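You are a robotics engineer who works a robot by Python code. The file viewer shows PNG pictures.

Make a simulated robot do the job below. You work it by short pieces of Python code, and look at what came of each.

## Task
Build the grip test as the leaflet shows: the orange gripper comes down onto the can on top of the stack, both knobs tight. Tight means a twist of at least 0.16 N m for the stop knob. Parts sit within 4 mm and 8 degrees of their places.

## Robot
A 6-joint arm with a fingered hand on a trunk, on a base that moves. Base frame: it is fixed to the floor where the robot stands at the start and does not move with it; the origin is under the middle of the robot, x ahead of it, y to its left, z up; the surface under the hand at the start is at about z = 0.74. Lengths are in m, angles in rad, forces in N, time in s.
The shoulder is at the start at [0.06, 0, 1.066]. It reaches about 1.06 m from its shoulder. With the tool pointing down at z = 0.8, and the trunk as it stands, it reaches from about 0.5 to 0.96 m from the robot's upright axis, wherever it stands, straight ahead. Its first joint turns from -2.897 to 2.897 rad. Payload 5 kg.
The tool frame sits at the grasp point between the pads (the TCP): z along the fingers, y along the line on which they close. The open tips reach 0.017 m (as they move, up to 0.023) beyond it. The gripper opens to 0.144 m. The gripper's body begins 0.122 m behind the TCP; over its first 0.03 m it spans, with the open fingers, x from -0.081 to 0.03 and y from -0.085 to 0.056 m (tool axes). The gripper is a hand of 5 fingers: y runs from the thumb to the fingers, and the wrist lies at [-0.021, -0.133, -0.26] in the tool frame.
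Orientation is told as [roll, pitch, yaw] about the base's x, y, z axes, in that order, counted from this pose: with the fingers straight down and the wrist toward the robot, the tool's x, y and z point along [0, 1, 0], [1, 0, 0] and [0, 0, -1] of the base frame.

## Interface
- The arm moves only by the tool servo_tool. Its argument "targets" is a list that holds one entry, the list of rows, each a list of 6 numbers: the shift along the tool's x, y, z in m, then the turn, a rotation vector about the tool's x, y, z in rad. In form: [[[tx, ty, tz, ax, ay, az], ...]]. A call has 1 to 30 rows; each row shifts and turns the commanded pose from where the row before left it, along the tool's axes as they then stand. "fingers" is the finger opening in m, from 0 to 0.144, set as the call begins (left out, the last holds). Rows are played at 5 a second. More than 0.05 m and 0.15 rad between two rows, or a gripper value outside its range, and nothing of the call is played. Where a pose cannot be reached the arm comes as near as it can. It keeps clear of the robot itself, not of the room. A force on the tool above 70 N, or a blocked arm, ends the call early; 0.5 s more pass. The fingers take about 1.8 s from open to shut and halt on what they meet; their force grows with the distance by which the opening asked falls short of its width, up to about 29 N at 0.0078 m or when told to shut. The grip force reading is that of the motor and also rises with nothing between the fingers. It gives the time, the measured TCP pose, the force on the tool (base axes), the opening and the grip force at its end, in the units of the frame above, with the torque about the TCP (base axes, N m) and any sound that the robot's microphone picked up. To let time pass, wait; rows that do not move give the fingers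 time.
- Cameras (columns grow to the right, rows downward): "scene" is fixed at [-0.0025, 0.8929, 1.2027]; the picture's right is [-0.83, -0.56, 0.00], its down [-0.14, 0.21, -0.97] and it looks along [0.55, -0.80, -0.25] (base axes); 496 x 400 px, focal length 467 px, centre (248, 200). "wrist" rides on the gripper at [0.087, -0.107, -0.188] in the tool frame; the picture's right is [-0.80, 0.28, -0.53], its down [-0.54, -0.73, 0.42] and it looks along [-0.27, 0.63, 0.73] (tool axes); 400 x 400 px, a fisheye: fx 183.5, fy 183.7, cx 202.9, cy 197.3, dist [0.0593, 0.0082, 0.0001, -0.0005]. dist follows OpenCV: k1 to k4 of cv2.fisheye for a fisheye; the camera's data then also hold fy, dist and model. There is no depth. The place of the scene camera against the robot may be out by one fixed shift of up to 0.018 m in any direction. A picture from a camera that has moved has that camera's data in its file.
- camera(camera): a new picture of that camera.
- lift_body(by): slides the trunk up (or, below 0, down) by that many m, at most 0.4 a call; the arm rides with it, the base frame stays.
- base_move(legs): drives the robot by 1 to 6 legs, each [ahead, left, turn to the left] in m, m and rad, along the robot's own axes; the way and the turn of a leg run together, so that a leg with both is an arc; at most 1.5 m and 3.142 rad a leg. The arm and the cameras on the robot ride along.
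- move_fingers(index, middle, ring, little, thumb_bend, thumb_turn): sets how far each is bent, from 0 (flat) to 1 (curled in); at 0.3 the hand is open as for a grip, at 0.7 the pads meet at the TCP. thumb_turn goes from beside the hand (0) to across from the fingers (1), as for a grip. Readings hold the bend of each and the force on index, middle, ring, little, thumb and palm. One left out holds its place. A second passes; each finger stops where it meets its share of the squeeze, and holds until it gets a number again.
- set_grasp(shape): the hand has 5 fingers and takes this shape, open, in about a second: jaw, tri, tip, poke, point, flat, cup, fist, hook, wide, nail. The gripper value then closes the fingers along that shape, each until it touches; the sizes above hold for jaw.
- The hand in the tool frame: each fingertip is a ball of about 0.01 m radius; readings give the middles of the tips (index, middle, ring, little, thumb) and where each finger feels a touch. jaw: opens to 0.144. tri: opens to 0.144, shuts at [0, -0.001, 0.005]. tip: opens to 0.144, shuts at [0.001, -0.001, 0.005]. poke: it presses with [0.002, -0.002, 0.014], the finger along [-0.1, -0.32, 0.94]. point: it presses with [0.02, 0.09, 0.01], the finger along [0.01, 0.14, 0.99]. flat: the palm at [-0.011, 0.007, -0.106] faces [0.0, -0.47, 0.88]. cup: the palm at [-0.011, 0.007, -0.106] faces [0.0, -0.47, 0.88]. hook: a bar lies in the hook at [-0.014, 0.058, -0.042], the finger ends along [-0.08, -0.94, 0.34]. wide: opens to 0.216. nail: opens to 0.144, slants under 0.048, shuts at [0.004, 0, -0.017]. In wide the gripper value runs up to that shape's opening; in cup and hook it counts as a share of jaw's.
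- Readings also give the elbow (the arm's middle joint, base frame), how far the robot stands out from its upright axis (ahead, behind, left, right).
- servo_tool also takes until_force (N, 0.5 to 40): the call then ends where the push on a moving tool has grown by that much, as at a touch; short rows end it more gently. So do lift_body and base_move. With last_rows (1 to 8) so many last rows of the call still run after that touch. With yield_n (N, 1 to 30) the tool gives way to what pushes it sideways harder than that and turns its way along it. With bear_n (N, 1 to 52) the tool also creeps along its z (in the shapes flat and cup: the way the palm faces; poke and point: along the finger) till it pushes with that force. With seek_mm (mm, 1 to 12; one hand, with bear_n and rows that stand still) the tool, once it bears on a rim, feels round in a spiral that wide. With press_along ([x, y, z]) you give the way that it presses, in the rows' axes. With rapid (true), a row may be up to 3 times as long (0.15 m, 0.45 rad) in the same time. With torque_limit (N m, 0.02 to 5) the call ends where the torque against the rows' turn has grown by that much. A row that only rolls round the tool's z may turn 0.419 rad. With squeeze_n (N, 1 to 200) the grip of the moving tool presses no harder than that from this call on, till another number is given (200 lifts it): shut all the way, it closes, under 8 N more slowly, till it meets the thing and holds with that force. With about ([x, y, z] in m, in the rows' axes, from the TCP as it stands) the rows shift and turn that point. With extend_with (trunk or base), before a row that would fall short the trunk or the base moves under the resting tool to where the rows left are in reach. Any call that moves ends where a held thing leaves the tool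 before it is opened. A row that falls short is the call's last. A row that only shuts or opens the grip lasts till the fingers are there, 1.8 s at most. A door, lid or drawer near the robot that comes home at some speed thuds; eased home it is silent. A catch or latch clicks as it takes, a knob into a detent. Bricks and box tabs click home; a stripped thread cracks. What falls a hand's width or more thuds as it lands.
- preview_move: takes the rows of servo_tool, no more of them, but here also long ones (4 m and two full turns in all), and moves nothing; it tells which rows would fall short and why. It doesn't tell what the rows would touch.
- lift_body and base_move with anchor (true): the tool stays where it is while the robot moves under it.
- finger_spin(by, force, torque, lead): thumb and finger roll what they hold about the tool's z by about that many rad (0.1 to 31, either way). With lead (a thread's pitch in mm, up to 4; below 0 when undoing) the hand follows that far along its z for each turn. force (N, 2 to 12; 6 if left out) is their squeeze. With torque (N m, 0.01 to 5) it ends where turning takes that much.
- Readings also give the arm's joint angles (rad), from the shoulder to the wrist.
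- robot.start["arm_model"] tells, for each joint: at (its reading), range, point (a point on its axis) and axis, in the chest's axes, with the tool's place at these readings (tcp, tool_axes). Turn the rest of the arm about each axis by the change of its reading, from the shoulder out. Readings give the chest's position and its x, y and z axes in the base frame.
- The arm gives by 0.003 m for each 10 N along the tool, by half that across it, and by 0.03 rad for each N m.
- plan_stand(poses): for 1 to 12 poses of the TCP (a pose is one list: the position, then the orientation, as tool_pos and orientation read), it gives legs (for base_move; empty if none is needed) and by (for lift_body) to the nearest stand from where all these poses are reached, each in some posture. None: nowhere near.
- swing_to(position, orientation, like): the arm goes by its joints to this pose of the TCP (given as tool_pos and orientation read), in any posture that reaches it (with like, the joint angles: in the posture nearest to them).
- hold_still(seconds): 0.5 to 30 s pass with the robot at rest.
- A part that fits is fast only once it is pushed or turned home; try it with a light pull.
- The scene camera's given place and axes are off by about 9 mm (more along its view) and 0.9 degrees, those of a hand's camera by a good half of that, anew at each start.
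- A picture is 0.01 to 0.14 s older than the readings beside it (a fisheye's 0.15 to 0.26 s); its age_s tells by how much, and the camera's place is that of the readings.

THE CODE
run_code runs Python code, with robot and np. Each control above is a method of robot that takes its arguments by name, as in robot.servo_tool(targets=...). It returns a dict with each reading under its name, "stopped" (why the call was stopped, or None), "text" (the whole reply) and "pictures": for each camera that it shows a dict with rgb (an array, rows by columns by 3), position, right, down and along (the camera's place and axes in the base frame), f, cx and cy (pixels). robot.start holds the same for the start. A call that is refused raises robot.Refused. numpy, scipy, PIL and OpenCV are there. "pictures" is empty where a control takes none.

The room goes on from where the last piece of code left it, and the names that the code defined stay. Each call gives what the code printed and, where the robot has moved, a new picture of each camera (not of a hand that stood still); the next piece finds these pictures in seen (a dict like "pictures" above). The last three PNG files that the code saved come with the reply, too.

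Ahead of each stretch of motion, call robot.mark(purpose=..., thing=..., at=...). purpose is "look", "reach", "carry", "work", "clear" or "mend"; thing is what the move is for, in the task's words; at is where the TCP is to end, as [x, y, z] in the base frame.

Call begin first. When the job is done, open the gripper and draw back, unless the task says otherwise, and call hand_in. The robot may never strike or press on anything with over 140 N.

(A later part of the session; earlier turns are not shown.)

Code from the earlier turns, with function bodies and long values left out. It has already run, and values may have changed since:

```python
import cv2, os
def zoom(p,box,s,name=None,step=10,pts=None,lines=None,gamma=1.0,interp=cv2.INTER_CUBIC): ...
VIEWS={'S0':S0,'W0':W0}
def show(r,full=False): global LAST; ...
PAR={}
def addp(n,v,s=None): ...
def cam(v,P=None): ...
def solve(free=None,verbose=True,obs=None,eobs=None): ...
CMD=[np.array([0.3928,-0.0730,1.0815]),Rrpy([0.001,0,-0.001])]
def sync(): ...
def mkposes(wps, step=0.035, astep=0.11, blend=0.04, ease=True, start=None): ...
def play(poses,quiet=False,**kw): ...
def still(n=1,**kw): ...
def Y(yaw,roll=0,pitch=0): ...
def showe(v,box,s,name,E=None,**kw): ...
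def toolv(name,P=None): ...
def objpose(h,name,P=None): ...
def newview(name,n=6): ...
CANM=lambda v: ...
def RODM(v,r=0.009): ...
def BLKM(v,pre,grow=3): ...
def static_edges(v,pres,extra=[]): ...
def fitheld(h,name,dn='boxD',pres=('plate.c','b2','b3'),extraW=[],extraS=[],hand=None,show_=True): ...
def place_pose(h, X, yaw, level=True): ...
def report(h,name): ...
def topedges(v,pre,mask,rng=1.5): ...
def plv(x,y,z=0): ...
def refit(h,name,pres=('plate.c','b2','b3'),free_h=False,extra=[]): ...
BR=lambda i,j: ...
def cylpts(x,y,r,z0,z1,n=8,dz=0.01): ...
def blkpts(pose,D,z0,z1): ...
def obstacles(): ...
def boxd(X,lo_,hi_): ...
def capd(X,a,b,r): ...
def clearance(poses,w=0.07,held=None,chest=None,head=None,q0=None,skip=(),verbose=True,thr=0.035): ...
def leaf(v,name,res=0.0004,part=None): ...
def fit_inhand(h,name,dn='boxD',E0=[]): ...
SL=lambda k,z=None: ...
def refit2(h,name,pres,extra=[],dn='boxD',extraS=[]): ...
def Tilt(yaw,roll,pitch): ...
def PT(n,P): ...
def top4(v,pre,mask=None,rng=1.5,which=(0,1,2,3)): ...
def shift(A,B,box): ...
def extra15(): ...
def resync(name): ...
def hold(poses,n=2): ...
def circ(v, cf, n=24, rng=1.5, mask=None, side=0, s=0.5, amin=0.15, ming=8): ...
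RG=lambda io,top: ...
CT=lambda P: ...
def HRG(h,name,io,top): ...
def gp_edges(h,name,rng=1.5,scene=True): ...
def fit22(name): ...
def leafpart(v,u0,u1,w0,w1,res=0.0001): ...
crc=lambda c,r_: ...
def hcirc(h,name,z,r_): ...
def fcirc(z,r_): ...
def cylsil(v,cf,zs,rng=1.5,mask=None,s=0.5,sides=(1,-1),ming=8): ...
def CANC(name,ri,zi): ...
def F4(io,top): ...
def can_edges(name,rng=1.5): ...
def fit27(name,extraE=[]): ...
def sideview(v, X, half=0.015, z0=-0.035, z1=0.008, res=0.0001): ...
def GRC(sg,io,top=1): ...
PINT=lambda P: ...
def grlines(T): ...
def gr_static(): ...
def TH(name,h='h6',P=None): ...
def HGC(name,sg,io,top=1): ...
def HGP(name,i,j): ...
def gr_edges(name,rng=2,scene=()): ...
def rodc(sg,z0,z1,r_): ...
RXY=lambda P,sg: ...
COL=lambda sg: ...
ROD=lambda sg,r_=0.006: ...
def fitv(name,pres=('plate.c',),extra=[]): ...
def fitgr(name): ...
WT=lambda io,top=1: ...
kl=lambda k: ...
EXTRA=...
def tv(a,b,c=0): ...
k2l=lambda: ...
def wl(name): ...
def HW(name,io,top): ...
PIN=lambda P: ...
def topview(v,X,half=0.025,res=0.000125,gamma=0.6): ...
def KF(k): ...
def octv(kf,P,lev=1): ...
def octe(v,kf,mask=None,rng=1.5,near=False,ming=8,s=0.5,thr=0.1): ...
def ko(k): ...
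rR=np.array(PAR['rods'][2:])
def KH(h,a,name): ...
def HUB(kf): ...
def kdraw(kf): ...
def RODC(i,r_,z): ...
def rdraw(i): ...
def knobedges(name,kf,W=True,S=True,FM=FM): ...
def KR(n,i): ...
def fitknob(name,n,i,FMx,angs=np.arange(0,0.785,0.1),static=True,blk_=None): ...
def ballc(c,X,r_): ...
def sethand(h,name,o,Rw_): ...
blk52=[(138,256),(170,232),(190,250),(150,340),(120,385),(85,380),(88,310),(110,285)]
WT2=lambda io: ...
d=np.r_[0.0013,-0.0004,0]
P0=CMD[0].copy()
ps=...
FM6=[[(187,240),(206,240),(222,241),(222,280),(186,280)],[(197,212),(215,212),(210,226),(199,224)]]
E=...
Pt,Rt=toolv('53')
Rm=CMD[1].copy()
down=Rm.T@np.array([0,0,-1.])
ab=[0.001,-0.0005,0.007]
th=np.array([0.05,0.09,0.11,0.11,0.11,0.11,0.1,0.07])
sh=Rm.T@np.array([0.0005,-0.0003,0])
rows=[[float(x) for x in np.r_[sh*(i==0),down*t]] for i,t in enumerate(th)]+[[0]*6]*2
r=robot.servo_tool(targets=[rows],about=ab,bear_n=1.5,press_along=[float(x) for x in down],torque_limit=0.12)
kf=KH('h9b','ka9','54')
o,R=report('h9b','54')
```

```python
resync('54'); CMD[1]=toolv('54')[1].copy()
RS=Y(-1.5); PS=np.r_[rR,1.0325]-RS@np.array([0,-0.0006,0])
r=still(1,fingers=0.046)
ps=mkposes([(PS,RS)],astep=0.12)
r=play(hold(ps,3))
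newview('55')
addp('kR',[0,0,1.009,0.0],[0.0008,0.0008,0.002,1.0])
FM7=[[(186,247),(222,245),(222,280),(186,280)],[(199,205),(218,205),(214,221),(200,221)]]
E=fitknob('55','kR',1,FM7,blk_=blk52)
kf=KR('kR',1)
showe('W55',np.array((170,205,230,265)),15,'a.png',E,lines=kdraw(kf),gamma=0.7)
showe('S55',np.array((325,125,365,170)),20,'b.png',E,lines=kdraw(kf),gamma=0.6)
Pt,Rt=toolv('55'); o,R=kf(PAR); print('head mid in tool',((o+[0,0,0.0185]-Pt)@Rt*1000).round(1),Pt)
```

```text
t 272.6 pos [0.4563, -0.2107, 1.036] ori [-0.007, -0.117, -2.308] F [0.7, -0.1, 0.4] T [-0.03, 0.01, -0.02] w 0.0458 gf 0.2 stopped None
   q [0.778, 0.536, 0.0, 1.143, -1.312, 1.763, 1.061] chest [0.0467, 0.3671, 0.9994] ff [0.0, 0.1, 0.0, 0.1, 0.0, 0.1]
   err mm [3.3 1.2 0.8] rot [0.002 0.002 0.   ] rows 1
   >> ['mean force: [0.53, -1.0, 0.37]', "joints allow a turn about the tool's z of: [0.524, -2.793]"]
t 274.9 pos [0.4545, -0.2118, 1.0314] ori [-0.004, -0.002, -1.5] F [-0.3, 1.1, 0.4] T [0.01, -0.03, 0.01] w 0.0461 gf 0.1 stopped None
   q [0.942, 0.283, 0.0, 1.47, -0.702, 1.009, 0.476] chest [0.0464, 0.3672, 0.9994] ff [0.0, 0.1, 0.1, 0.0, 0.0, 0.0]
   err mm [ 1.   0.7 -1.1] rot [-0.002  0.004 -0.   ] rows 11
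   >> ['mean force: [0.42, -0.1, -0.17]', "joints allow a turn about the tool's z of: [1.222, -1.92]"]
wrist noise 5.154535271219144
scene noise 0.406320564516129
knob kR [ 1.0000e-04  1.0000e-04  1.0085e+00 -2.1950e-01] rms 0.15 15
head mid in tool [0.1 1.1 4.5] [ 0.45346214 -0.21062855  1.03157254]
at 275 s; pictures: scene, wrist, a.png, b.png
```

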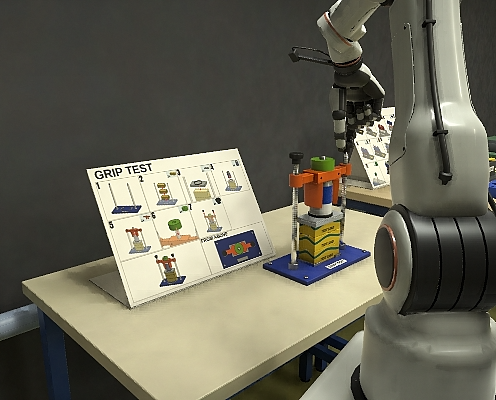

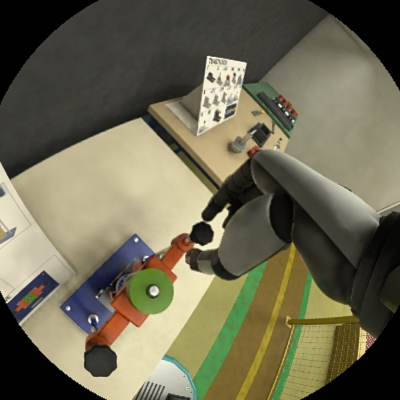

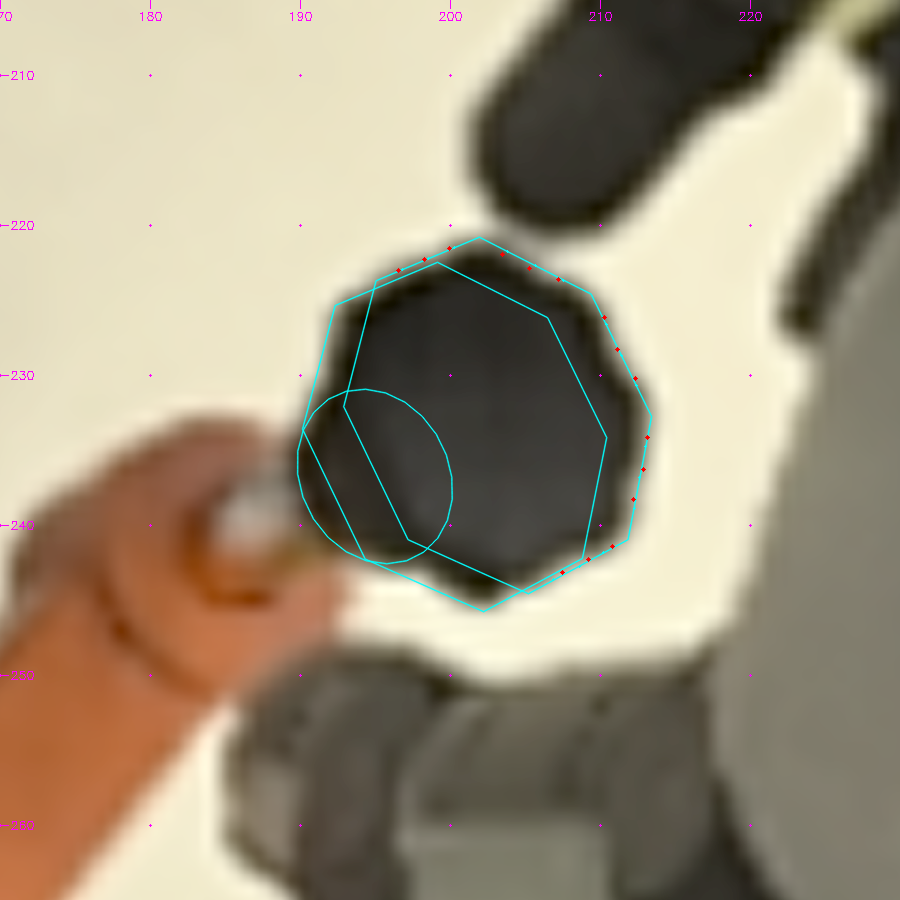

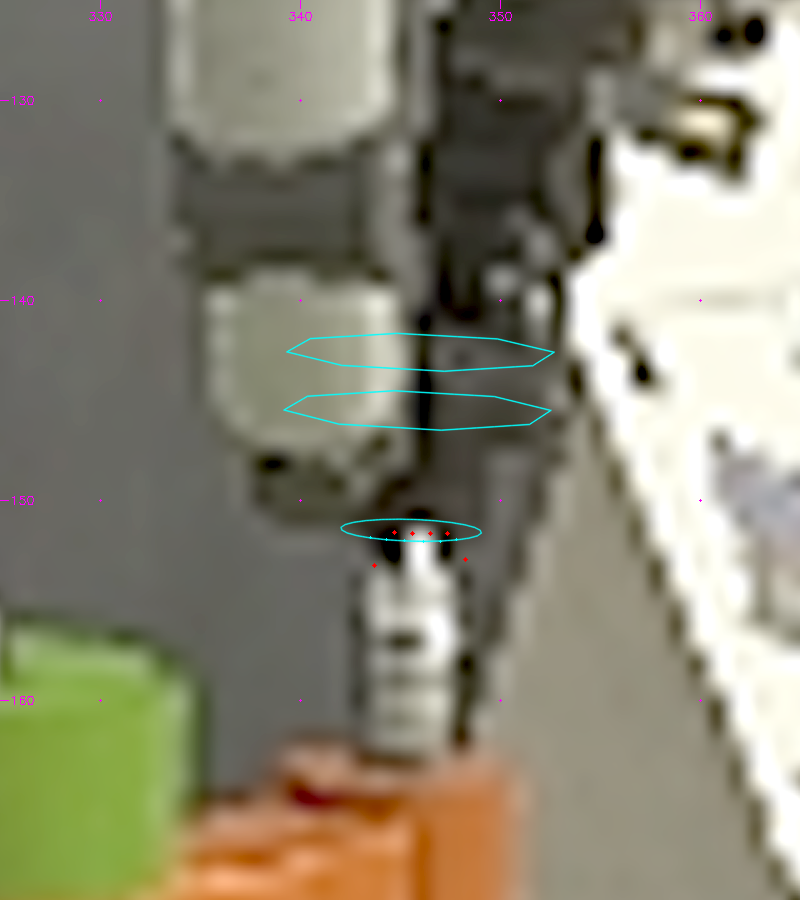

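```python
r=robot.servo_tool(targets=[[[0,0.001,0,0,0,0]]]); show(r)
r=robot.finger_spin(by=22,force=6,torque=0.23,lead=2.0); show(r); print(r['text']); sync()
newview('56')
zoom(cam('W56'),(165,205,225,265),15,'a.png',lines=rdraw(1),gamma=0.7)
zoom(cam('S56'),(325,125,365,170),20,'b.png',lines=rdraw(1),gamma=0.6)
```

```text
t 275.4 pos [0.4545, -0.2123, 1.032] ori [-0.004, -0.002, -1.502] F [-1.1, -0.6, -0.2] T [0.04, 0.0, -0.02] w 0.0461 gf 0.1 stopped None
   q [0.942, 0.286, 0.0, 1.466, -0.702, 1.011, 0.475] chest [0.0465, 0.3671, 0.9994] ff [0.1, 0.1, 0.0, 0.0, 0.0, 0.0]
t 340.5 pos [0.4554, -0.2138, 1.0275] ori [0.007, -0.004, -2.272] F [0.2, -1.0, 0.0] T [0.0, 0.03, -0.02] w 0.036 gf 0.1 stopped the twist at the wrist rose to the torque asked for
   q [0.829, 0.527, 0.0, 1.136, -1.166, 1.691, 1.011] chest [0.0467, 0.3671, 0.9994] ff [0.0, 0.0, 0.0, 0.1, 0.0, 0.0]
t: 340.5
tool_pos: [0.4554, -0.2138, 1.0275]
orientation: [0.007, -0.004, -2.272]
ft_force: [0.2, -1.0, 0.0]
mean force: [-0.13, 0.11, 0.04]
ft_torque: [0.0, 0.03, -0.02]
width: 0.036
gripper_force: 0.1
shape: tip
bend: [0.59, 0.93, 0.95, 0.96, 0.6, 1.0]
finger forces: [0.0, 0.0, 0.0, 0.1, 0.0, 0.0]
fingertips: [[-0.0001, 0.0281, 0.0063], [-0.012, -0.006, -0.0677], [-0.0354, -0.0095, -0.0796], [-0.0519, -0.011, -0.0879], [0.0007, -0.029, 0.0036]]
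joint angles: [0.829, 0.527, 0.0, 1.136, -1.166, 1.691, 1.011]
elbow: [0.2475, 0.2109, 1.2831]
trunk travel left (down, up): [-0.409, 0.181]
robot x, y, heading: [0.0417, 0.3718, -0.007]
stands out: [0.58, 0.319, 0.319, 0.639]
chest position: [0.0467, 0.3671, 0.9994]
chest axes: [[1.0, -0.0075, -0.0007], [0.0075, 1.0, 0.0011], [0.0007, -0.0011, 1.0]]
fingers rolled: 17.401
strokes: 25
stopped: the twist at the wrist rose to the torque asked for
wrist noise 3.1665645943820153
scene noise 0.4070472110215054
at 341 s; pictures: scene, wrist, a.png, b.png
```

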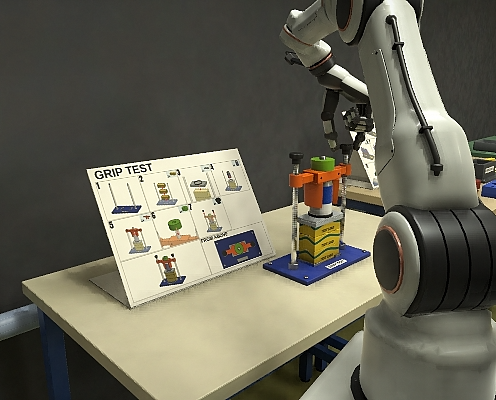

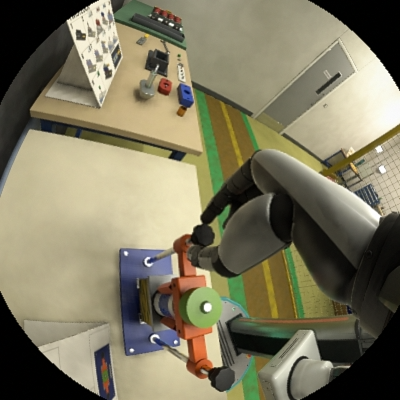

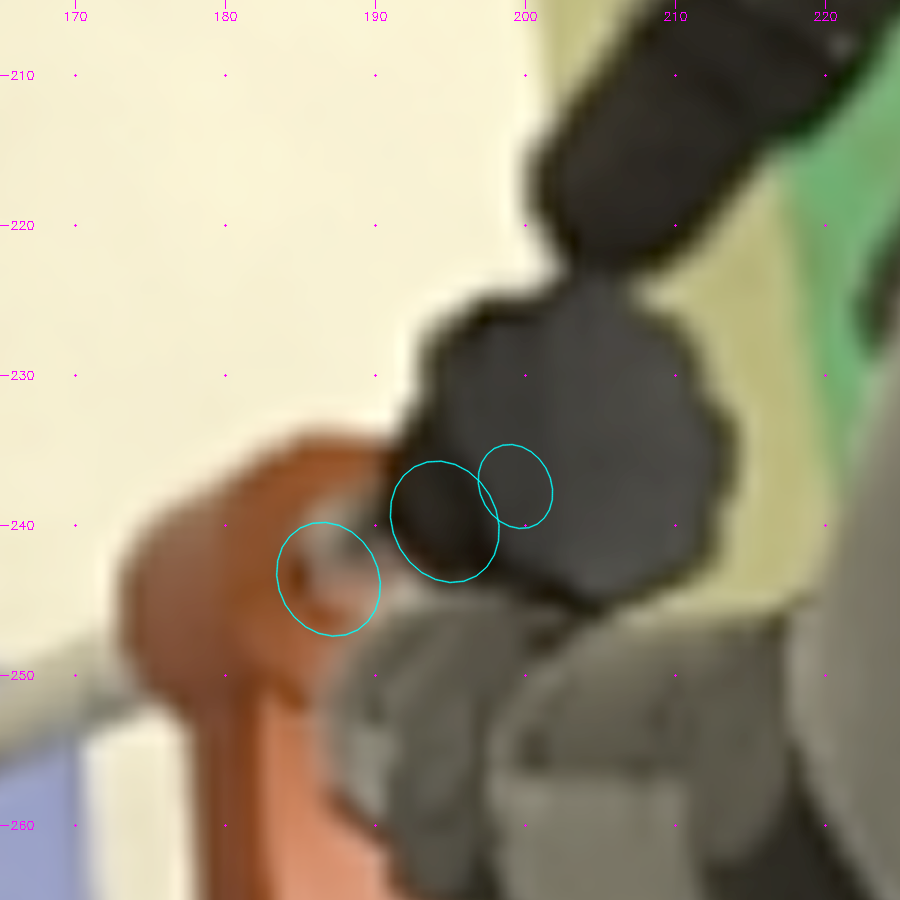

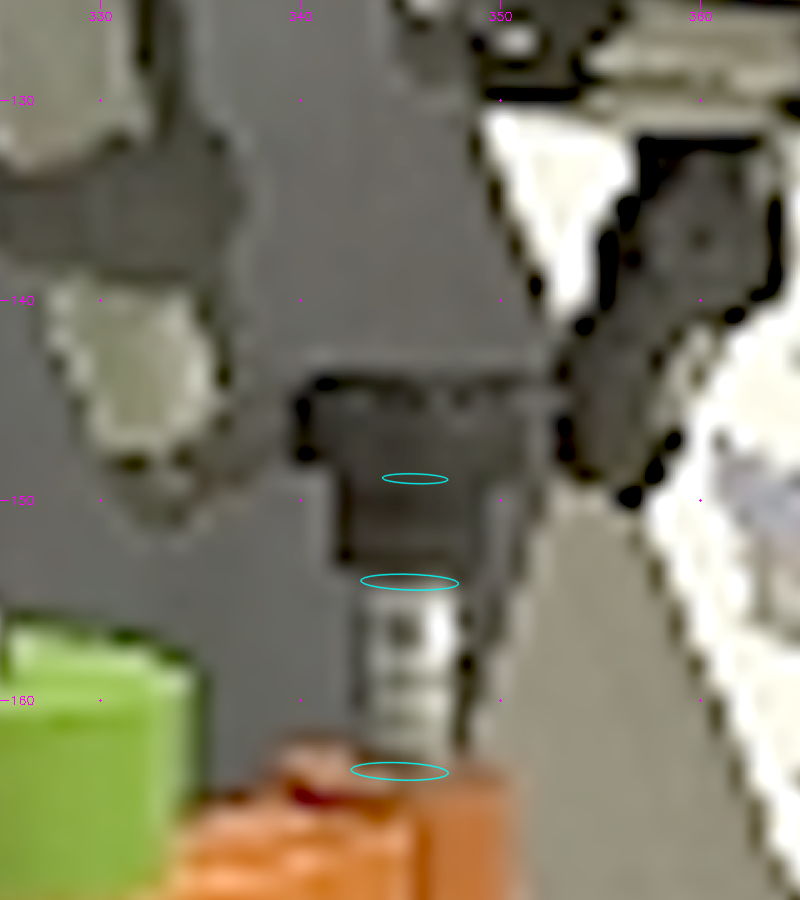

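```python
resync('56'); P0=CMD[0].copy()
EXTRA['kR']=cylpts(*rR,0.0165,1.003,1.026)
PF=np.array([0.45,0.06,1.13]); RF=Y(-1.25)
wps=[(P0+[0,0,0.045],Y(-2.2)),(np.array([0.452,-0.14,1.125]),Y(-1.85)),(PF,RF)]
ps=mkposes(wps,step=0.036,blend=0.025); print(len(ps))
b,qs=clearance(ps,0.08,skip=('kR','rodR'),thr=0.05)
if min(v[0] for v in b.values())>0.012:
    robot.mark(purpose='clear',thing='the finished grip test',at=[float(x) for x in PF])
    r=play(hold(ps,2),fingers=0.08)
    newview('57')
    zoom(cam('S57'),(255,135,380,295),6,'b.png',step=0,gamma=0.8)
    zoom(cam('W57'),(130,130,330,330),5,'a.png',step=0,gamma=0.8)
```

```text
12
clear: [((0.028, 0), ('wt2', 'tips')), ((0.033, 0), ('gr2', 'tips'))]
q min [ 0.58 -0.31  0.    1.1  -1.17  1.28  0.42  0.  ] max [ 0.835  0.515  0.     1.878 -0.789  1.71   0.944  0.   ] max dq [0.04 0.09 0.   0.11 0.04 0.06 0.08 0.  ]
t 344.4 pos [0.454, 0.0588, 1.1292] ori [-0.005, -0.004, -1.253] F [-0.3, 0.8, -0.1] T [0.0, 0.02, 0.02] w 0.0782 gf 0.0 stopped None
   q [0.571, -0.305, 0.0, 1.874, -0.796, 1.272, 0.429] chest [0.0466, 0.3672, 1.0002] ff [0.0, 0.0, 0.0, 0.1, 0.1, 0.0]
   err mm [ 4.  -1.2 -0.8] rot [-0.005  0.003 -0.003] rows 14
   >> ['mean force: [-0.16, 0.01, -0.15]', "joints allow a turn about the tool's z of: [1.571, -2.443]"]
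wrist noise 6.79225837389482
scene noise 0.4085383064516129
at 344 s; pictures: scene, wrist, b.png, a.png
```

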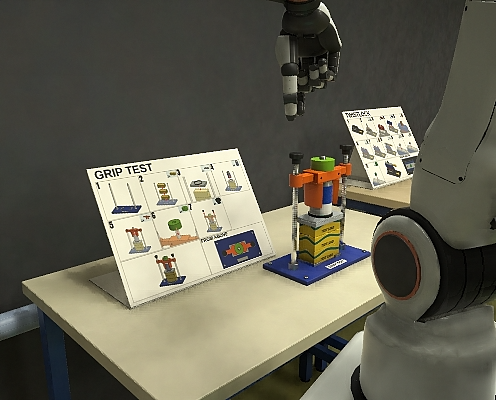

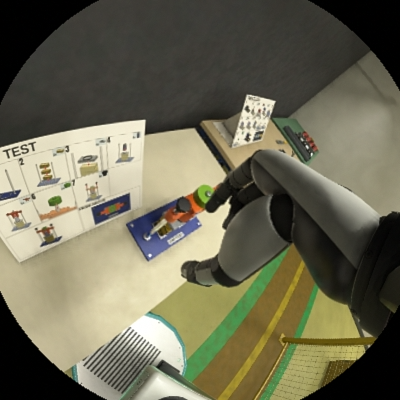

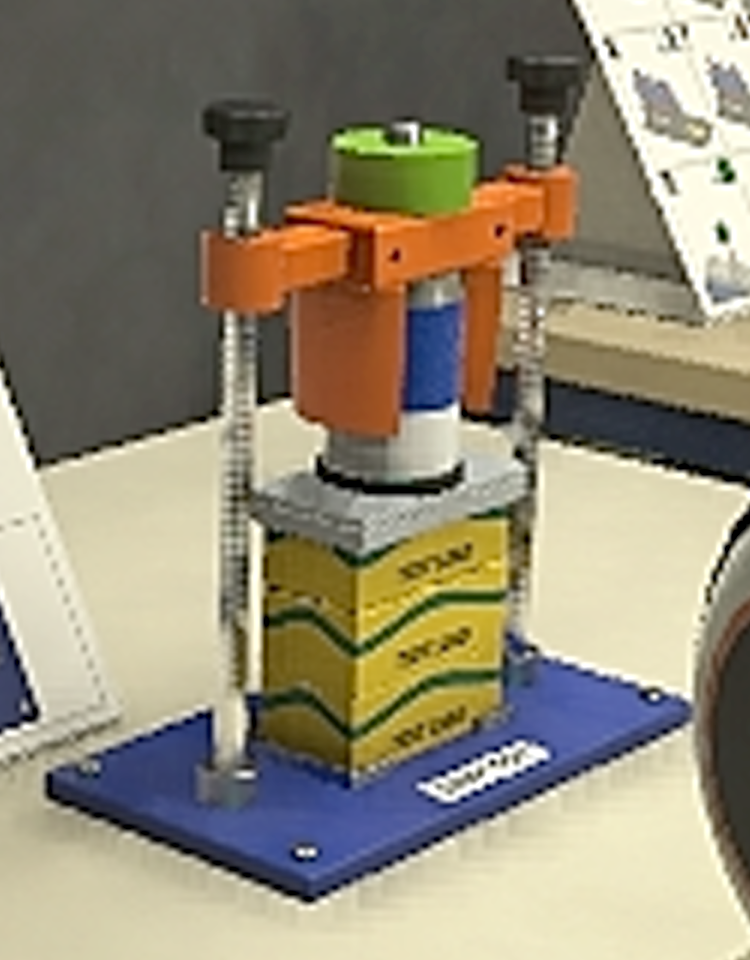

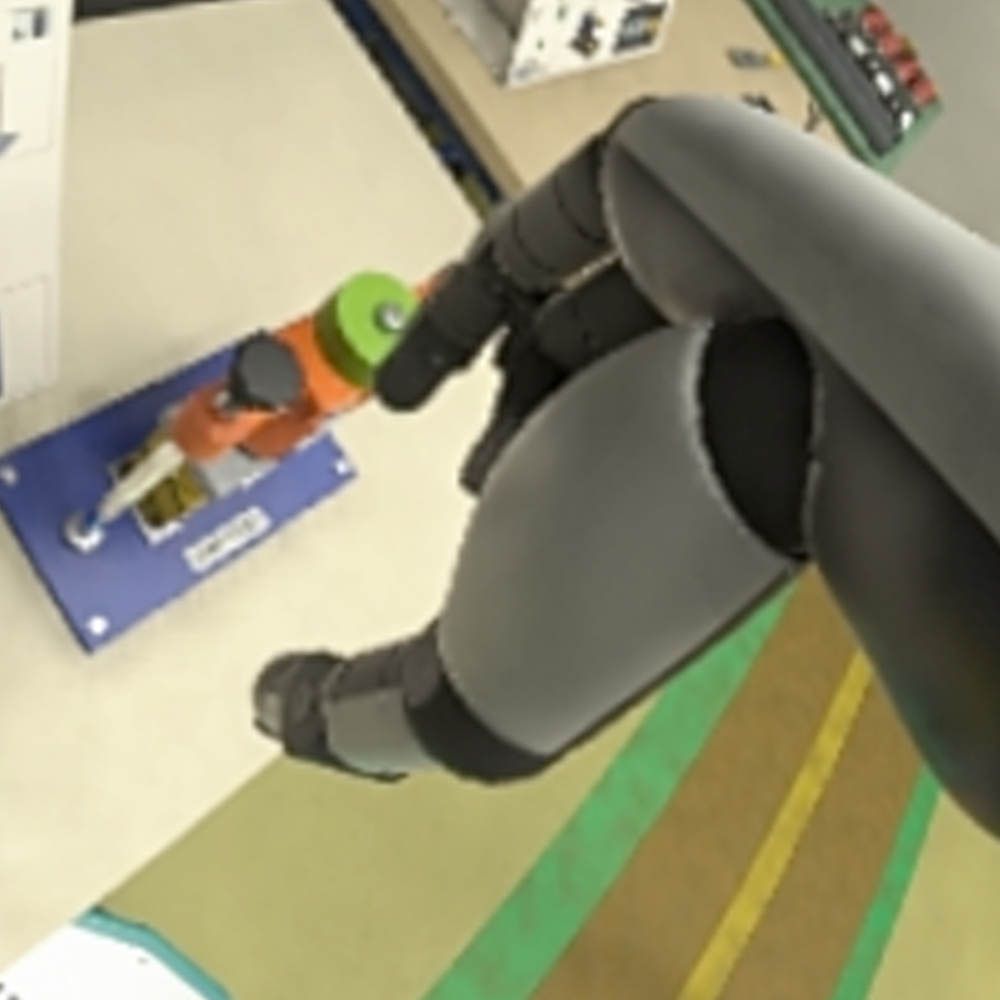

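```python
def shift(a,b,box):
    x0,y0,x1,y1=box; A=VIEWS[a]['rgb'][y0:y1,x0:x1].astype(np.float32).mean(2); B=VIEWS[b]['rgb'][y0:y1,x0:x1].astype(np.float32).mean(2)
    W=np.eye(2,3,dtype=np.float32); cc,W=cv2.findTransformECC(A,B,W,cv2.MOTION_TRANSLATION); return np.round(W[:,2],2),round(cc,3)
for nm,box,ref in(('boxes+cap',(300,215,340,265),'S36'),('base',(262,255,368,288),'S36'),('can+gripper',(302,175,340,215),'S36'),('weight',(308,153,337,172),'S38'),('leaflet',(90,160,250,300),'S1')):
    try: print(nm,shift(ref,'S57',box))
    except Exception as e: print(nm,'no fit')
PAR['kR'][2]=1.0036
blk56=[(136,255),(190,232),(222,300),(235,395),(190,395),(136,345)]
E=fitknob('56','kR',1,[[(186,245),(222,245),(222,280),(186,280)],[(199,205),(218,205),(210,224),(202,224)]],blk_=blk56)
print('left',PAR['kL'].round(4))
L=kdraw(KR('kL',0))+kdraw(KR('kR',1))
zoom(cam('S57'),(282,135,360,190),12,'a.png',step=0,gamma=0.7,lines=L)
zoom(cam('W56'),(110,220,250,400),5.5,'b.png',step=0,gamma=0.8)
```

```text
boxes+cap (array([ 0.08, -0.01], dtype=float32), 0.995)
base (array([-0.04,  0.  ], dtype=float32), 0.983)
can+gripper (array([-0.11,  0.08], dtype=float32), 0.989)
weight (array([0.14, 0.02], dtype=float32), 0.937)
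leaflet (array([ 0.  , -0.01], dtype=float32), 0.925)
knob kR [-9.0000e-04  3.0000e-04  1.0033e+00  4.9730e-01] rms 0.12 11
left [0.0000e+00 1.0000e-04 1.0036e+00 1.3000e-03]
at 344 s; pictures: a.png, b.png
```

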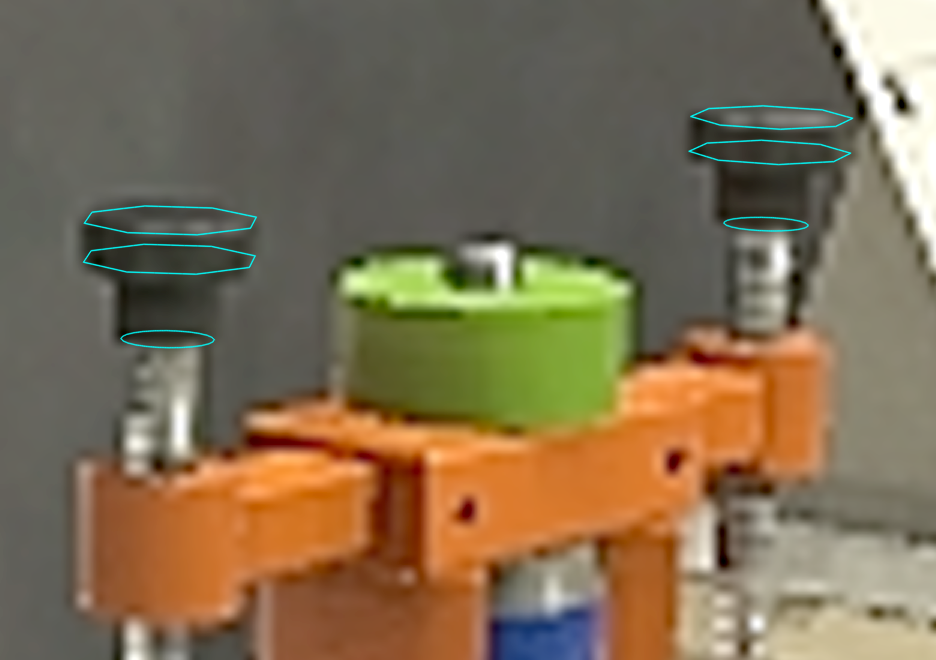

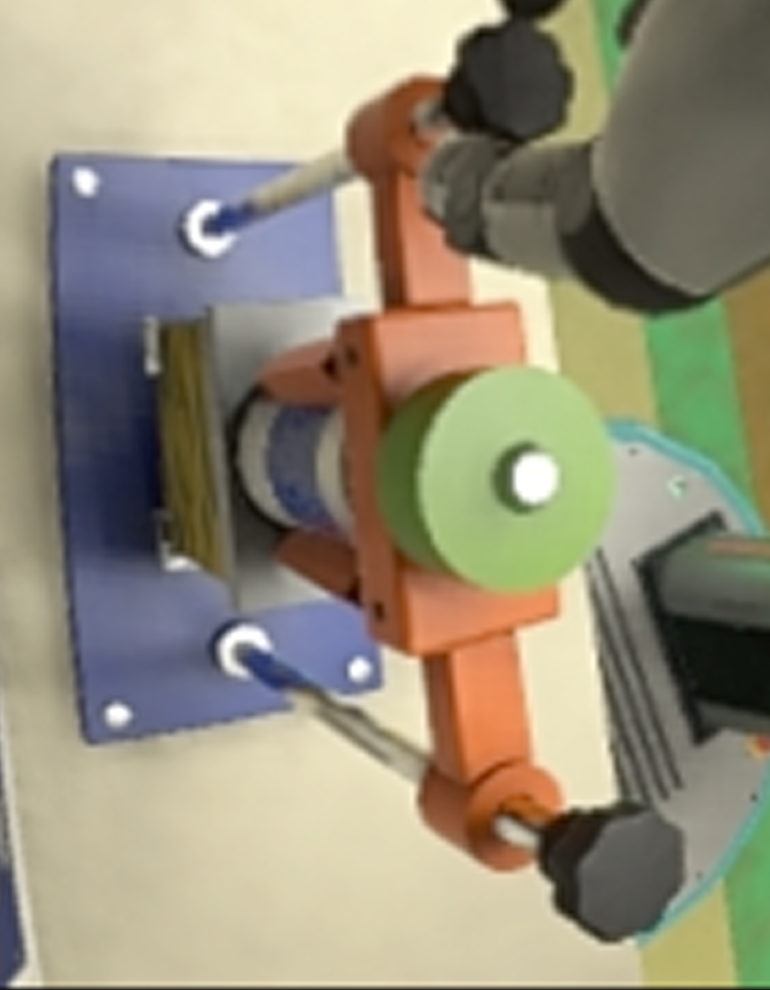

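Request:
hand_in()

```text
Handed in.
```

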